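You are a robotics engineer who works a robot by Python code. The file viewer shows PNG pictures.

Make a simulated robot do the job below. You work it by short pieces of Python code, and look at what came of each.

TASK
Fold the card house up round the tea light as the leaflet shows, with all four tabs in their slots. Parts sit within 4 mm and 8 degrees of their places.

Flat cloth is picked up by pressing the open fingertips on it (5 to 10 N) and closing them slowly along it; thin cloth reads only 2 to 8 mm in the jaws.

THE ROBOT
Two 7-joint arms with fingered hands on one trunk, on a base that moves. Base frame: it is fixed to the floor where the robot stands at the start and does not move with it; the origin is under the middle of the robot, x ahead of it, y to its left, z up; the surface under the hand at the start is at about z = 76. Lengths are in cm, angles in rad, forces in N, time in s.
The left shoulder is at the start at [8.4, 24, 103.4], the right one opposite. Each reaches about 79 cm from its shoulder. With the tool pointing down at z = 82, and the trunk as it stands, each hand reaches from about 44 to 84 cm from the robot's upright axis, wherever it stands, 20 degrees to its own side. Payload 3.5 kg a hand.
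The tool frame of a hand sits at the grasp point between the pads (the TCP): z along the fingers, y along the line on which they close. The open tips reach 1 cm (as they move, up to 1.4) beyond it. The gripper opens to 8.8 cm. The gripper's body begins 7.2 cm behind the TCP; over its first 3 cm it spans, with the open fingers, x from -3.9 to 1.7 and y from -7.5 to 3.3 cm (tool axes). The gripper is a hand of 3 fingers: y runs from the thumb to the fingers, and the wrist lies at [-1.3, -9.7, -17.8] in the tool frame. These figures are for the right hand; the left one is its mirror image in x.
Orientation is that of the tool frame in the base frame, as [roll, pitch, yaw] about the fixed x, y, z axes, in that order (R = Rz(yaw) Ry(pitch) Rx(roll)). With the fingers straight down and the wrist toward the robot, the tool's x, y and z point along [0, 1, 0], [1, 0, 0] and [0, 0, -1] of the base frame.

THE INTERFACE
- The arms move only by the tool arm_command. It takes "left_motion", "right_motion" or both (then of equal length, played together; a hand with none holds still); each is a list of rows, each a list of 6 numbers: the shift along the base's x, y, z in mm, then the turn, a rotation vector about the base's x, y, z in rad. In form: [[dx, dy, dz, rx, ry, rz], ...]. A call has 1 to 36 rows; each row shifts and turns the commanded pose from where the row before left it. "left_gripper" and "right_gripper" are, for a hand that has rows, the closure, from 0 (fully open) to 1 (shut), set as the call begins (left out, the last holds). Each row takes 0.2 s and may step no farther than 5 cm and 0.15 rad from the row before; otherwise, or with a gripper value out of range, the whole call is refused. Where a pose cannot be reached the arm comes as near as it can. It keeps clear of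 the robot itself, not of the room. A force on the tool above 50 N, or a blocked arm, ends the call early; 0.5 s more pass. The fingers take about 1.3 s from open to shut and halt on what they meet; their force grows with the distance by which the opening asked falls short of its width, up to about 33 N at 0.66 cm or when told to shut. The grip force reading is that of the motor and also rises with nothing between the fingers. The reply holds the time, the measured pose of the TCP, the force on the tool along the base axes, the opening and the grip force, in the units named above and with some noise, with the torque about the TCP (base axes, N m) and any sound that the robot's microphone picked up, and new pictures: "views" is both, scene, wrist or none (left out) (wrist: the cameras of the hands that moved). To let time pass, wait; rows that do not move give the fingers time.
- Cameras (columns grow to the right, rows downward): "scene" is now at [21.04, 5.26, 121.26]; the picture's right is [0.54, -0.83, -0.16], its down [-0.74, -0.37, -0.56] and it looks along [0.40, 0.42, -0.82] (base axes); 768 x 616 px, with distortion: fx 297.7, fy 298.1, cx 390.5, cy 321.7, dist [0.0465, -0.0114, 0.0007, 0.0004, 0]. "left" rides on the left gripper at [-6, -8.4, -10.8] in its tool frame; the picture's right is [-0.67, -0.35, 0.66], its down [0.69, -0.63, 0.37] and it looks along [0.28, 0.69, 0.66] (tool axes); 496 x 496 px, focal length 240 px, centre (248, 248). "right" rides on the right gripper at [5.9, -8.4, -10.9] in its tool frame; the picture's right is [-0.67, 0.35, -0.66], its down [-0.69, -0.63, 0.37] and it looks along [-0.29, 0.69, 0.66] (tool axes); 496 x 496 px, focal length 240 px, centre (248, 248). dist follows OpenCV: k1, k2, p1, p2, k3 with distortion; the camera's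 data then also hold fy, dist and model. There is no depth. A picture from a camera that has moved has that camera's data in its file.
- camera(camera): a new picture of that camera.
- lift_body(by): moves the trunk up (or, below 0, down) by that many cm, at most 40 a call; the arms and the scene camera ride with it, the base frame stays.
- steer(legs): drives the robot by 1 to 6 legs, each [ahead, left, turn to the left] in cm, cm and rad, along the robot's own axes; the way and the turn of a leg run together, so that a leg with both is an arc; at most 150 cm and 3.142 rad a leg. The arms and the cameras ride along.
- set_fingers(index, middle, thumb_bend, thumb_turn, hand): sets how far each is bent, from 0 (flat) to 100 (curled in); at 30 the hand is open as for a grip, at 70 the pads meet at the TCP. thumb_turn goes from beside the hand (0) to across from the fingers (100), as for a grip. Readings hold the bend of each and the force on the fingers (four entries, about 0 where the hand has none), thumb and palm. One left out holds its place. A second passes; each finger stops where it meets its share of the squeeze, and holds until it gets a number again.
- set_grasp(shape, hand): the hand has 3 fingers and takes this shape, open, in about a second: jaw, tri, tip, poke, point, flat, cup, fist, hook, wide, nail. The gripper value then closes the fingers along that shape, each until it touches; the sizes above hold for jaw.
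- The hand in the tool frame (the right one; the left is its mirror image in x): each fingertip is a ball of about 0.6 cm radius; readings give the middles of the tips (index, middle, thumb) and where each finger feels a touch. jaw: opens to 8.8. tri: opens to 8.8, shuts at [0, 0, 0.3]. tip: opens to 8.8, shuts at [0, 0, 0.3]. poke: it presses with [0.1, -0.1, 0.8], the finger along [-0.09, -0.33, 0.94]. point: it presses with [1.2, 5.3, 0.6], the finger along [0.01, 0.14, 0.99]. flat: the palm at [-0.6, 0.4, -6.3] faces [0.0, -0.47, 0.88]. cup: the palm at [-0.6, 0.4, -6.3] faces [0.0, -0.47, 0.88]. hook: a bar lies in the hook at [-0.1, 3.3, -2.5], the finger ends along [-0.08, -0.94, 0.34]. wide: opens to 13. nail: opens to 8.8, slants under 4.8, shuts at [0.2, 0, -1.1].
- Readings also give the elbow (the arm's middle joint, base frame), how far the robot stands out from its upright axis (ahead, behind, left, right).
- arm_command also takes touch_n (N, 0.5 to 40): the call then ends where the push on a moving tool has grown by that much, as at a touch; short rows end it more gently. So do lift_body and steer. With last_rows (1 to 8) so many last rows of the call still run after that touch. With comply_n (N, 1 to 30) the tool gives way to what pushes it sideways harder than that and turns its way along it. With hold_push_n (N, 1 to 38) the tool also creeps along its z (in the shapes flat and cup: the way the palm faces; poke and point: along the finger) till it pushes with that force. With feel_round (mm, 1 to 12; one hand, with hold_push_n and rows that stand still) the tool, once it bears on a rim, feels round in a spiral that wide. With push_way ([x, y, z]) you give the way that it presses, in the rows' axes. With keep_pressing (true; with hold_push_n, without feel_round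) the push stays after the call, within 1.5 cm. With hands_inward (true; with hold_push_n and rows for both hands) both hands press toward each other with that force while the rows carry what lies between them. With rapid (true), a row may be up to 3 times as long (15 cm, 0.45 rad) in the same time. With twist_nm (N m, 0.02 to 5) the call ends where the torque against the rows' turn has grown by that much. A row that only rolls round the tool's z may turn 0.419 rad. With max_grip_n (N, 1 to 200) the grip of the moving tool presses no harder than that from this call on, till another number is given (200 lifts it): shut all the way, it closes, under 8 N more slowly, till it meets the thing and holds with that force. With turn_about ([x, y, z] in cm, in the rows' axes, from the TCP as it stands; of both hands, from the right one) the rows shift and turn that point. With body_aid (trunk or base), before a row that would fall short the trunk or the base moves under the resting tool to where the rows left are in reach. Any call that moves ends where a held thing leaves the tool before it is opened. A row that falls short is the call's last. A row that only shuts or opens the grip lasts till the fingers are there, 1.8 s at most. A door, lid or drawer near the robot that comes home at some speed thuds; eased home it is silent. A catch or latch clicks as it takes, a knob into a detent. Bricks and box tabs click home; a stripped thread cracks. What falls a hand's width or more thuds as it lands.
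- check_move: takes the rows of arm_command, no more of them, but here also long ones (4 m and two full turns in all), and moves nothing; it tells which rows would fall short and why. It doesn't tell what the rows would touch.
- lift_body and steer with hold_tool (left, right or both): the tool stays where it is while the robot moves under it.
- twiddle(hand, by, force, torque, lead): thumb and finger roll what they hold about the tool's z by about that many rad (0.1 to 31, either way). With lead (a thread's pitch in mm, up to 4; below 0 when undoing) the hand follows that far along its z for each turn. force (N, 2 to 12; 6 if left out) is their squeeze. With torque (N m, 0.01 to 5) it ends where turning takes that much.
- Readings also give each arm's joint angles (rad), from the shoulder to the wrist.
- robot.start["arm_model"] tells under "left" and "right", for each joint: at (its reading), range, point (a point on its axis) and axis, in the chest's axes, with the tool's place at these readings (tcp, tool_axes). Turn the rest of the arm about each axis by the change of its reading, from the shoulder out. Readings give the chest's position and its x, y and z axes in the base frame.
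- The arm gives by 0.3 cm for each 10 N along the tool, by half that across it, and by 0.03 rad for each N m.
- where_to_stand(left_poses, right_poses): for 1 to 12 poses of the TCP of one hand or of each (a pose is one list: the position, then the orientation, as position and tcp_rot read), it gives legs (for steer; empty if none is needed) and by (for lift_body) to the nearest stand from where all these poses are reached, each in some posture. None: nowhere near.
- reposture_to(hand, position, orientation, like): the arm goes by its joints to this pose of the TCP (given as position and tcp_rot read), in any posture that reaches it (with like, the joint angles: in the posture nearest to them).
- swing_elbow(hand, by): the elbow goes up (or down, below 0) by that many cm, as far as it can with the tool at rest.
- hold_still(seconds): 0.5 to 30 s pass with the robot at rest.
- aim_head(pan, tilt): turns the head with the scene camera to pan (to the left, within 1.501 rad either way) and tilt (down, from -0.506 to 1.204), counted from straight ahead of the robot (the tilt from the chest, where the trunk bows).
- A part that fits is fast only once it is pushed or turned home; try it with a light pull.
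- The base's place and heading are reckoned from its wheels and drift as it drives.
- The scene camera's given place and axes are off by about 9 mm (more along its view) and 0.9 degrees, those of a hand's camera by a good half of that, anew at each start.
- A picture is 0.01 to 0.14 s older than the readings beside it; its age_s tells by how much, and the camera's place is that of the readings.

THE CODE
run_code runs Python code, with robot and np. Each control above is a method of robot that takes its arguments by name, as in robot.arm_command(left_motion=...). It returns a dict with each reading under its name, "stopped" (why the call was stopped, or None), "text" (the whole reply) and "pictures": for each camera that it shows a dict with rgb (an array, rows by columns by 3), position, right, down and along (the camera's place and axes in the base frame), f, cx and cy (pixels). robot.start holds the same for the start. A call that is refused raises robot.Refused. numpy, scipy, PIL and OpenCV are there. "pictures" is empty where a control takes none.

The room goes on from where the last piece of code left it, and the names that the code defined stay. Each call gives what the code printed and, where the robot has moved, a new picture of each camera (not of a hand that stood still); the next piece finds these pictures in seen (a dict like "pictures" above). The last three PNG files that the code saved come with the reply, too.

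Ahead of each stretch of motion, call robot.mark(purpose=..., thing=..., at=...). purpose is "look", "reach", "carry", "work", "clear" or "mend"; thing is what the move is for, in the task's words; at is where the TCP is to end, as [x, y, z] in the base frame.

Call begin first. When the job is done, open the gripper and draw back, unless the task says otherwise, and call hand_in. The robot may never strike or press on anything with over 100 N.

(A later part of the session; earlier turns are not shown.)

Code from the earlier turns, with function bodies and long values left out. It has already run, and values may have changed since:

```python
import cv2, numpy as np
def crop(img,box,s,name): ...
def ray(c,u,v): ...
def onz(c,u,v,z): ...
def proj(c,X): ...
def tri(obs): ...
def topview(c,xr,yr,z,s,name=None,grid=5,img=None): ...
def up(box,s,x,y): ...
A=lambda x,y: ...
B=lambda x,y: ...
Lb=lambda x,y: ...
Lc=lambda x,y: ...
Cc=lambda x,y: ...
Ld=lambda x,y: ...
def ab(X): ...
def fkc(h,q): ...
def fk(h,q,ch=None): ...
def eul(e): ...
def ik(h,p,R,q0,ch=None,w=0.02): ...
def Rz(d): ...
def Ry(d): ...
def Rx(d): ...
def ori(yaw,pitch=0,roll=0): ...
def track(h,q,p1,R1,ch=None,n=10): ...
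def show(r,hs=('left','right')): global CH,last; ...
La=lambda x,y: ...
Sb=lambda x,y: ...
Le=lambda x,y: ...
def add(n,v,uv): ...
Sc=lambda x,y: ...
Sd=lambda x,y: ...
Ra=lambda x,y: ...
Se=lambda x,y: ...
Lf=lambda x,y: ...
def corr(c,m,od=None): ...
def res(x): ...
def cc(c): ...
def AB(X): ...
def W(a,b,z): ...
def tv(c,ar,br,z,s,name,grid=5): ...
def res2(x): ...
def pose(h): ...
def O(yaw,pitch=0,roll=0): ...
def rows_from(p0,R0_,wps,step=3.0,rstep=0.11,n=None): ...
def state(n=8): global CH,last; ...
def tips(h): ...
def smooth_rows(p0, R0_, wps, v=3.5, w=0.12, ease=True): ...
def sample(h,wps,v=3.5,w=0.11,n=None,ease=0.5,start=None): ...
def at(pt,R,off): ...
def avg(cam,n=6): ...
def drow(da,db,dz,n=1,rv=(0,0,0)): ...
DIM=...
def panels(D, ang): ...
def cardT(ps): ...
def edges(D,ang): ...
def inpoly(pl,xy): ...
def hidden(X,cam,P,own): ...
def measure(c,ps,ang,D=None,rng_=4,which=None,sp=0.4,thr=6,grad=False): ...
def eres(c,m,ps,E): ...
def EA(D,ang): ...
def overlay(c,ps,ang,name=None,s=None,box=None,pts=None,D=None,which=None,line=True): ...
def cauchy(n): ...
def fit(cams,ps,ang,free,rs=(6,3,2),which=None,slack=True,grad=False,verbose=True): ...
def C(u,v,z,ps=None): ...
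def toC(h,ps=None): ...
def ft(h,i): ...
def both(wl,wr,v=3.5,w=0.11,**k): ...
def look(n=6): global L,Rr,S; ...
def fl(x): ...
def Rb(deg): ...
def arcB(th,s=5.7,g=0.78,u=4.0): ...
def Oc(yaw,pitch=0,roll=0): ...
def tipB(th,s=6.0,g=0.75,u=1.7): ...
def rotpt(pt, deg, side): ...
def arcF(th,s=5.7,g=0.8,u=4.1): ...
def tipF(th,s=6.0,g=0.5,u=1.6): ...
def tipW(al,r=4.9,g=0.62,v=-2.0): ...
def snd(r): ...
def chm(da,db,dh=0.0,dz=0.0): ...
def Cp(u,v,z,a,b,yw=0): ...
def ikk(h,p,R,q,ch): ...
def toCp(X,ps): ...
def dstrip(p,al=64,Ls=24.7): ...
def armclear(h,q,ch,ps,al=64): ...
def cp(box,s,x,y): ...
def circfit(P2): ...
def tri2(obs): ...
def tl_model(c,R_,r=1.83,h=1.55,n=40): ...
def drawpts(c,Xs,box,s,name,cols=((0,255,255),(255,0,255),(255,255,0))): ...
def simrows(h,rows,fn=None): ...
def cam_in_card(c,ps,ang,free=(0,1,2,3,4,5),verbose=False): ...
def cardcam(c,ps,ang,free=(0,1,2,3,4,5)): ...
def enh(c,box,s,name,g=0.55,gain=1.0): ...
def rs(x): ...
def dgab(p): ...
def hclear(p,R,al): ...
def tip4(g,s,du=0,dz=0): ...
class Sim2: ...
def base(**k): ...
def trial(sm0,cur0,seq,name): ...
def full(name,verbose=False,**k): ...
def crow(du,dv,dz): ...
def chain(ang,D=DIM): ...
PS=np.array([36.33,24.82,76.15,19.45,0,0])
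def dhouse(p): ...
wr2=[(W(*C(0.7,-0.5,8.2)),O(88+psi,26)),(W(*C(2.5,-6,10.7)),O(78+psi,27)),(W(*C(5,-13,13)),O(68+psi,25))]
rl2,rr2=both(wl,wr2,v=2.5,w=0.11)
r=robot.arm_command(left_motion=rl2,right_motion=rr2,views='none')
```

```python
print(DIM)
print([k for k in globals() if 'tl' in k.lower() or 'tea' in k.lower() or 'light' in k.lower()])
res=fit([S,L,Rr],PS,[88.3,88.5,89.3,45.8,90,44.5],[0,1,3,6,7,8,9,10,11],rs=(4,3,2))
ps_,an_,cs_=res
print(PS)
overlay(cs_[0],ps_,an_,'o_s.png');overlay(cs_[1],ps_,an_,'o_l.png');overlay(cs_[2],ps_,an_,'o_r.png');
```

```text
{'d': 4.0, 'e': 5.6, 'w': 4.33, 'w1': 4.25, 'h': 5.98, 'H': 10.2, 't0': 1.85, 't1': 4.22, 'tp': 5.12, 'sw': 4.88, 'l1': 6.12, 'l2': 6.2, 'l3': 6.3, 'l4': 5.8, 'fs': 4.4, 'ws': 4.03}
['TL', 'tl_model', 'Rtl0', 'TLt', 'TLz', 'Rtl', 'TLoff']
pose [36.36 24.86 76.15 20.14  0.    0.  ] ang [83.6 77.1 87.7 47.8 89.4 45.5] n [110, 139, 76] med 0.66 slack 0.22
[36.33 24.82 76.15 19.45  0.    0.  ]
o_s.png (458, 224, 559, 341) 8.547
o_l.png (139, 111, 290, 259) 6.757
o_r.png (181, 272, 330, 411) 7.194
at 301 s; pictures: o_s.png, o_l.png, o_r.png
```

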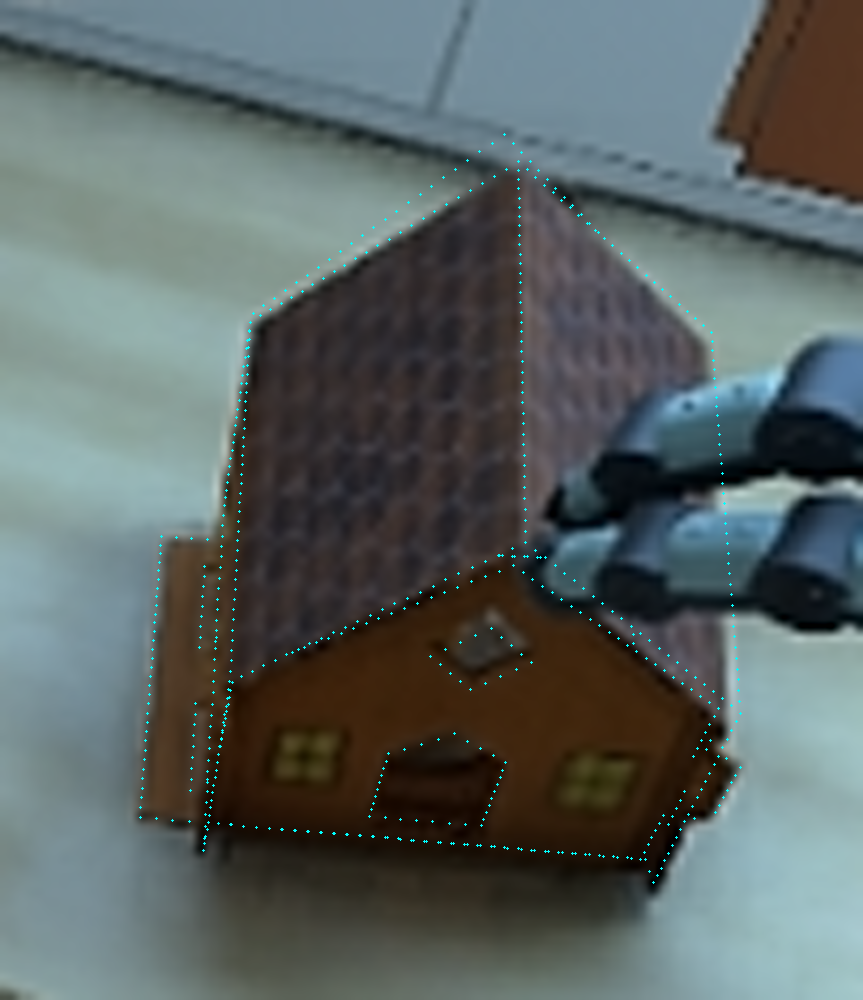

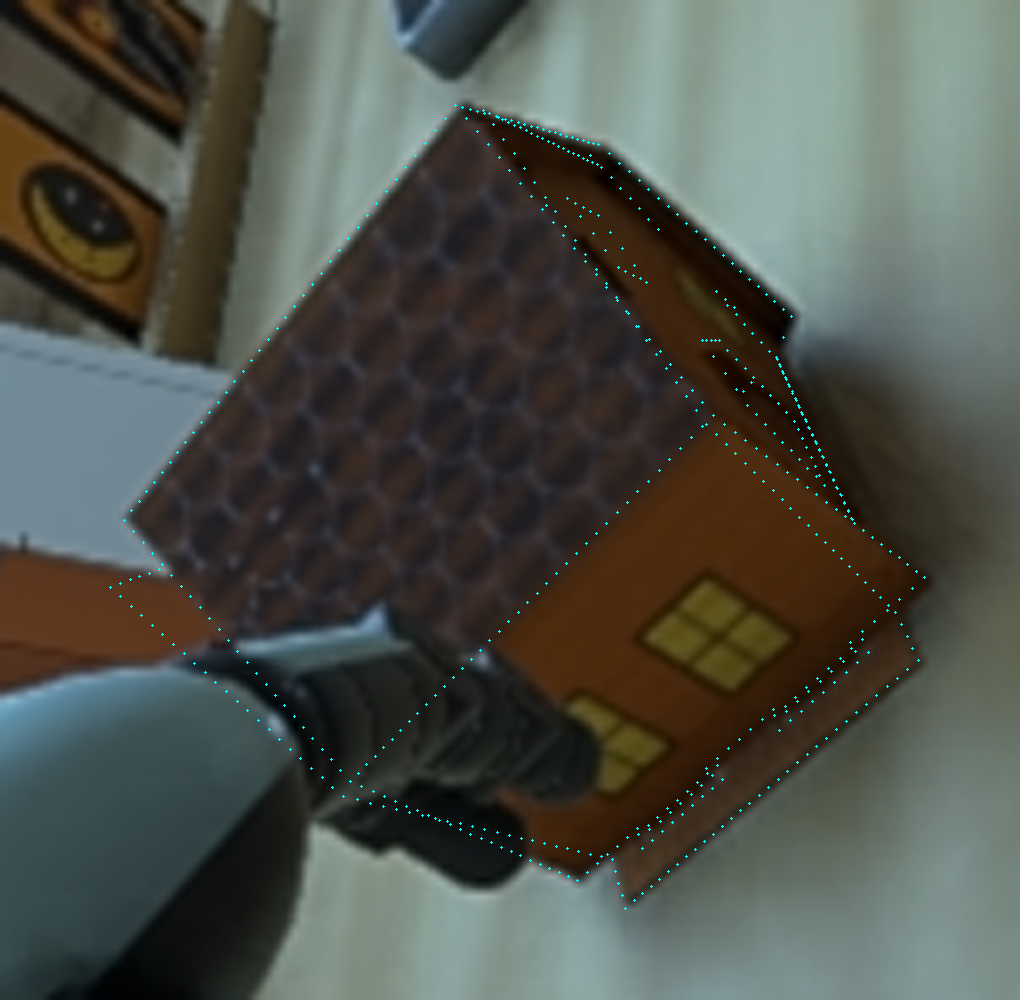

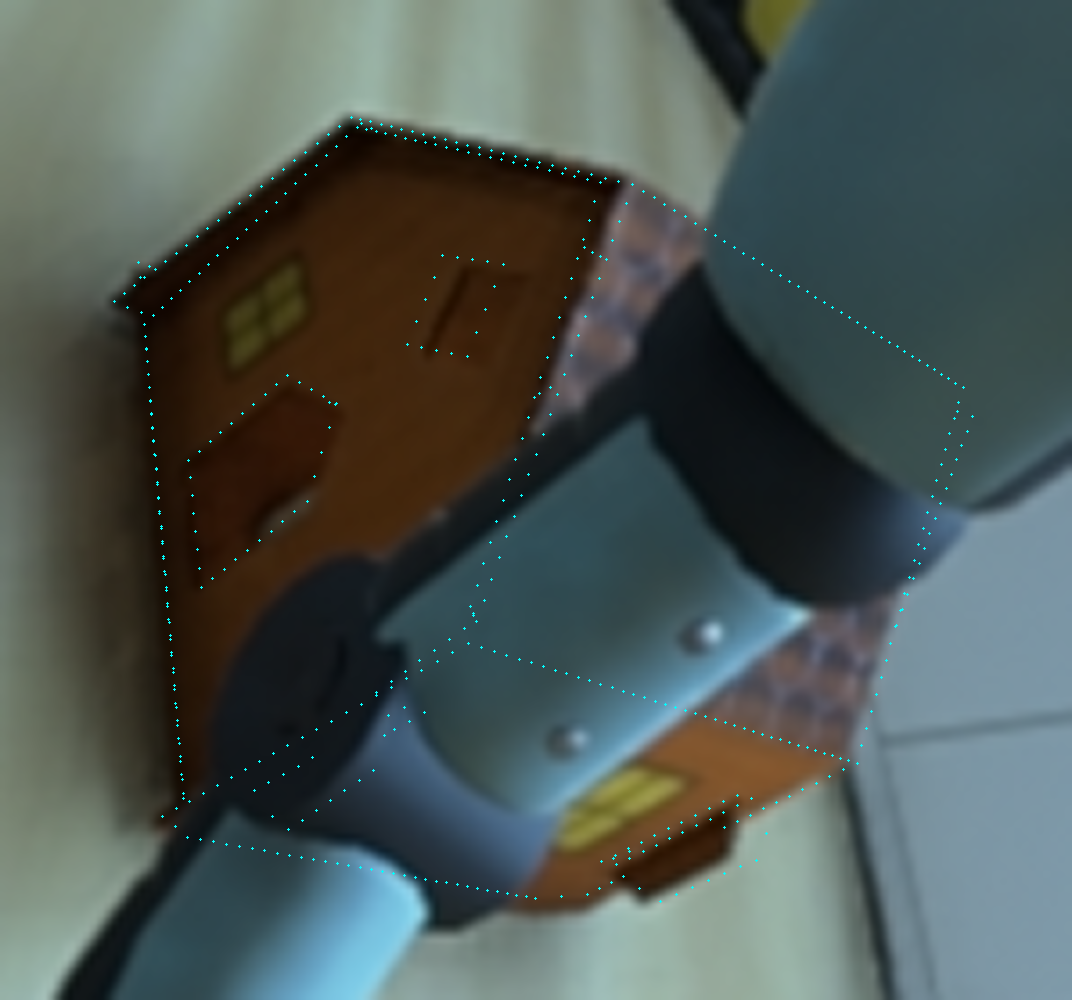

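```python
an2=np.array([88.5,88.5,89.3,45.8,90,44.5])
res=fit([S,L,Rr],PS,an2,[0,1,3],rs=(3,2))
ps2,_,cs2=res
def en(c):
    d=dict(c);d['rgb']=(np.clip(c['rgb']/170.,0,1)**0.6*255).astype(np.uint8);return d
overlay(en(cs2[0]),ps2,an2,'o_s.png');overlay(en(cs2[1]),ps2,an2,'o_l.png');overlay(en(cs2[2]),ps2,an2,'o_r.png');
```

```text
pose [36.29 24.75 76.15 19.41  0.    0.  ] ang [88.5 88.5 89.3 45.8 90.  44.5] n [98, 96, 64] med 0.66 slack 0.16
o_s.png (458, 228, 559, 343) 8.696
o_l.png (142, 111, 291, 259) 6.757
o_r.png (180, 272, 328, 413) 7.092
at 301 s; pictures: o_s.png, o_l.png, o_r.png
```

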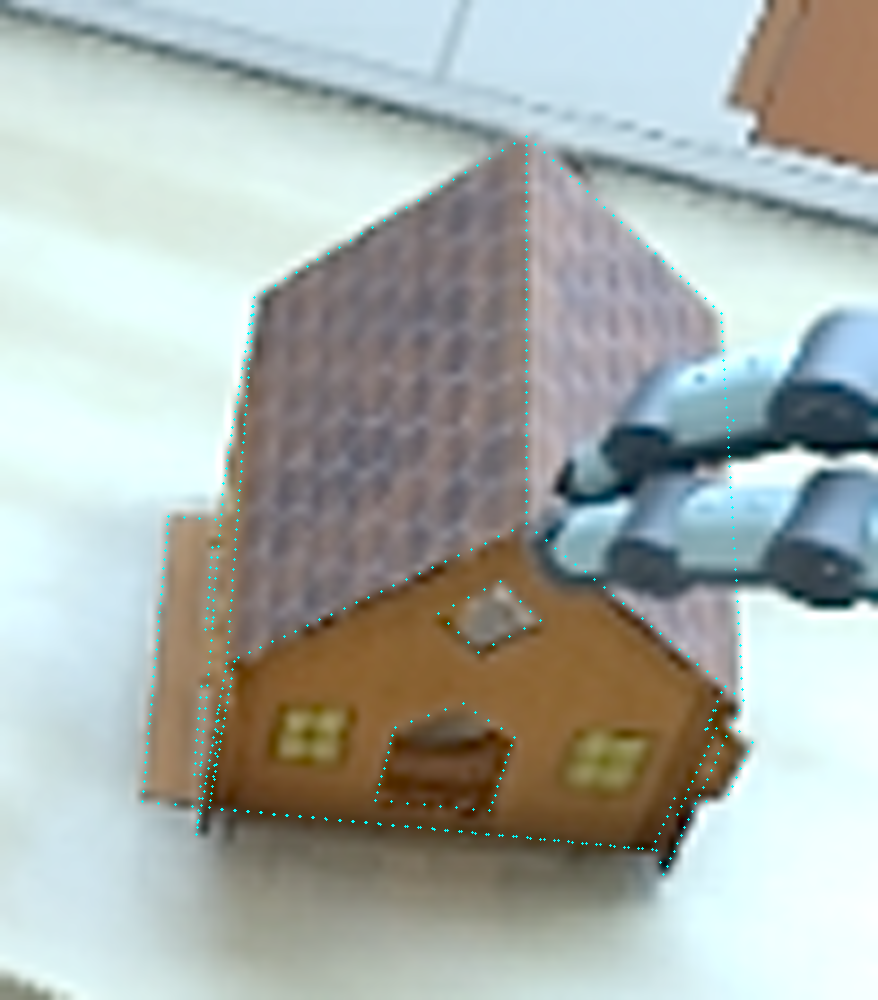

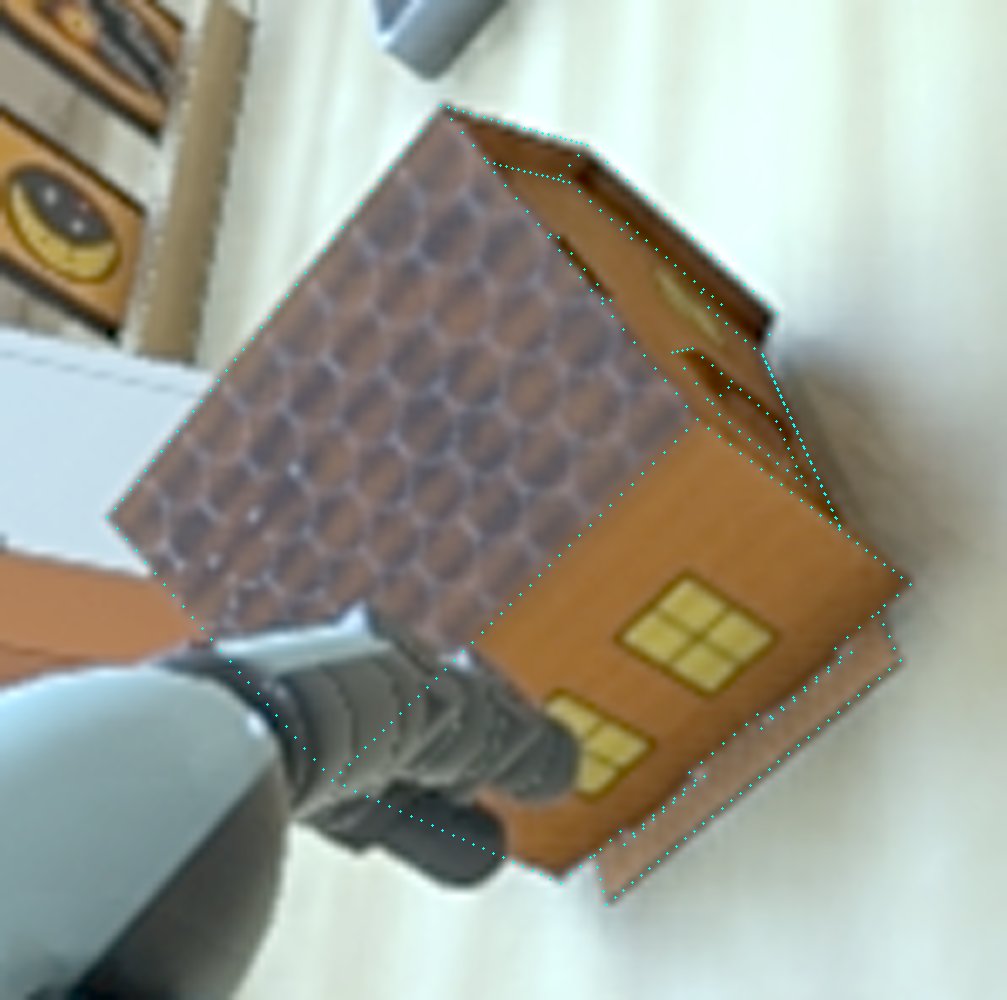

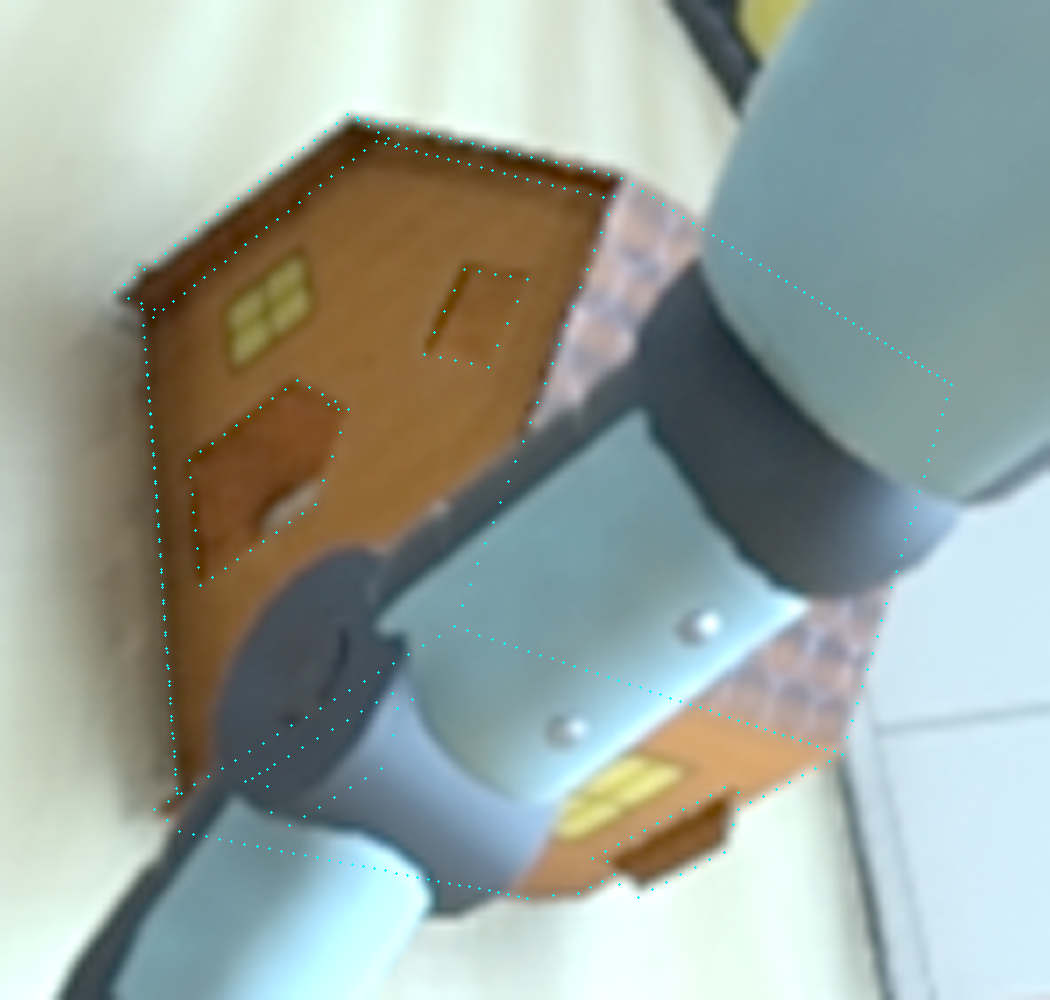

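```python
T,M=cardT(ps2)
b,t=tl_model(T+M@np.array([0,0,0.05]),M,n=60)
from PIL import Image
def crop_pts(c,box,s,name):
    im=cv2.resize(np.ascontiguousarray(en(c)['rgb'][box[1]:box[3],box[0]:box[2]]),None,fx=s,fy=s,interpolation=cv2.INTER_CUBIC)
    f=lambda uv:(uv-np.array(box[:2])+.5)*s-.5
    for P,col in ((b,(0,255,255)),(t,(255,0,255))):
        for q in f(proj(c,P)): cv2.circle(im,tuple(int(round(x)) for x in q),2,col,-1)
    Image.fromarray(im).save(name)
crop_pts(cs2[2],(198,315,258,365),15,'t_r.png')
crop_pts(cs2[0],(492,285,536,328),20,'t_s.png')
print(np.linalg.norm(T-cs2[2]['position'])/240*10,'mm/px right', np.linalg.norm(T-cs2[0]['position'])/298*10,'mm/px scene')
```

```text
1.376997813290704 mm/px right 2.01315365114312 mm/px scene
at 301 s; pictures: t_r.png, t_s.png
```

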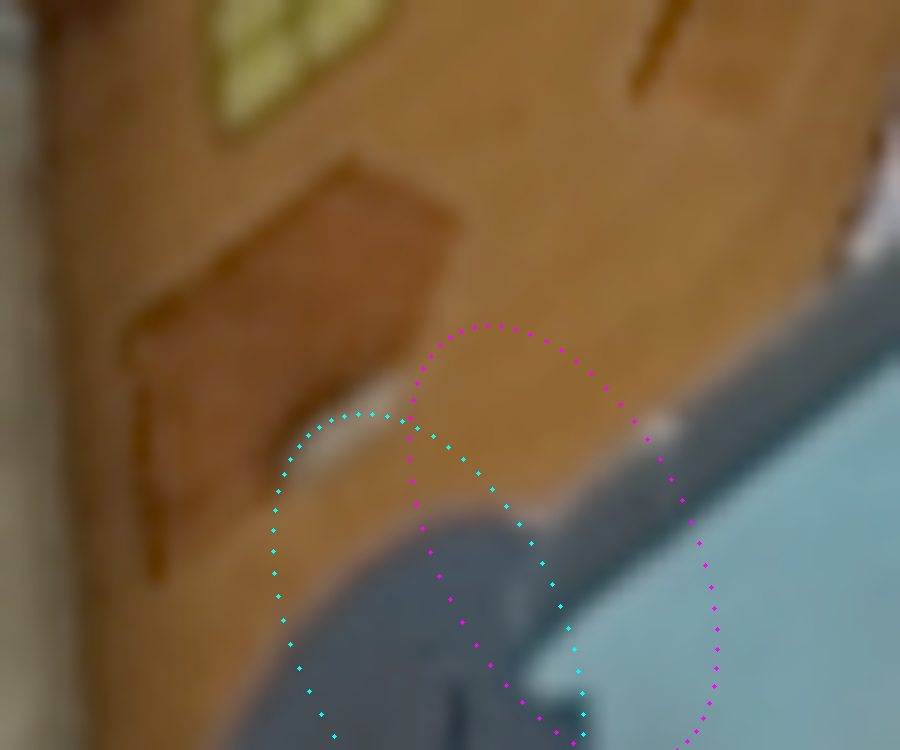

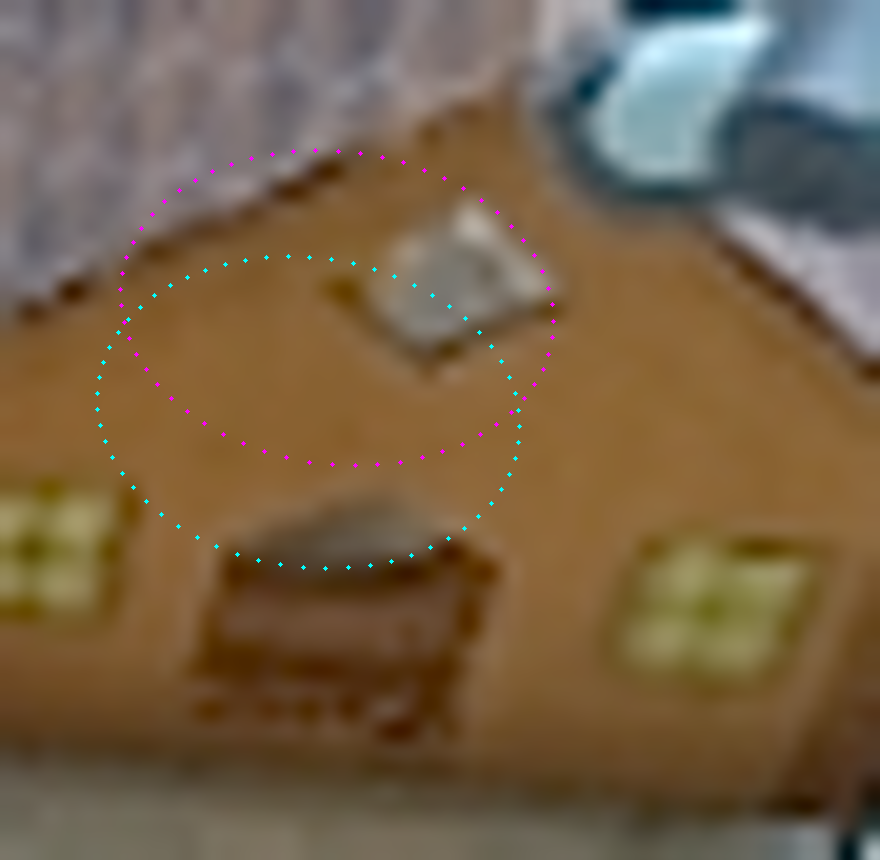

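Request:
hand_in()

```text
Handed in.
```

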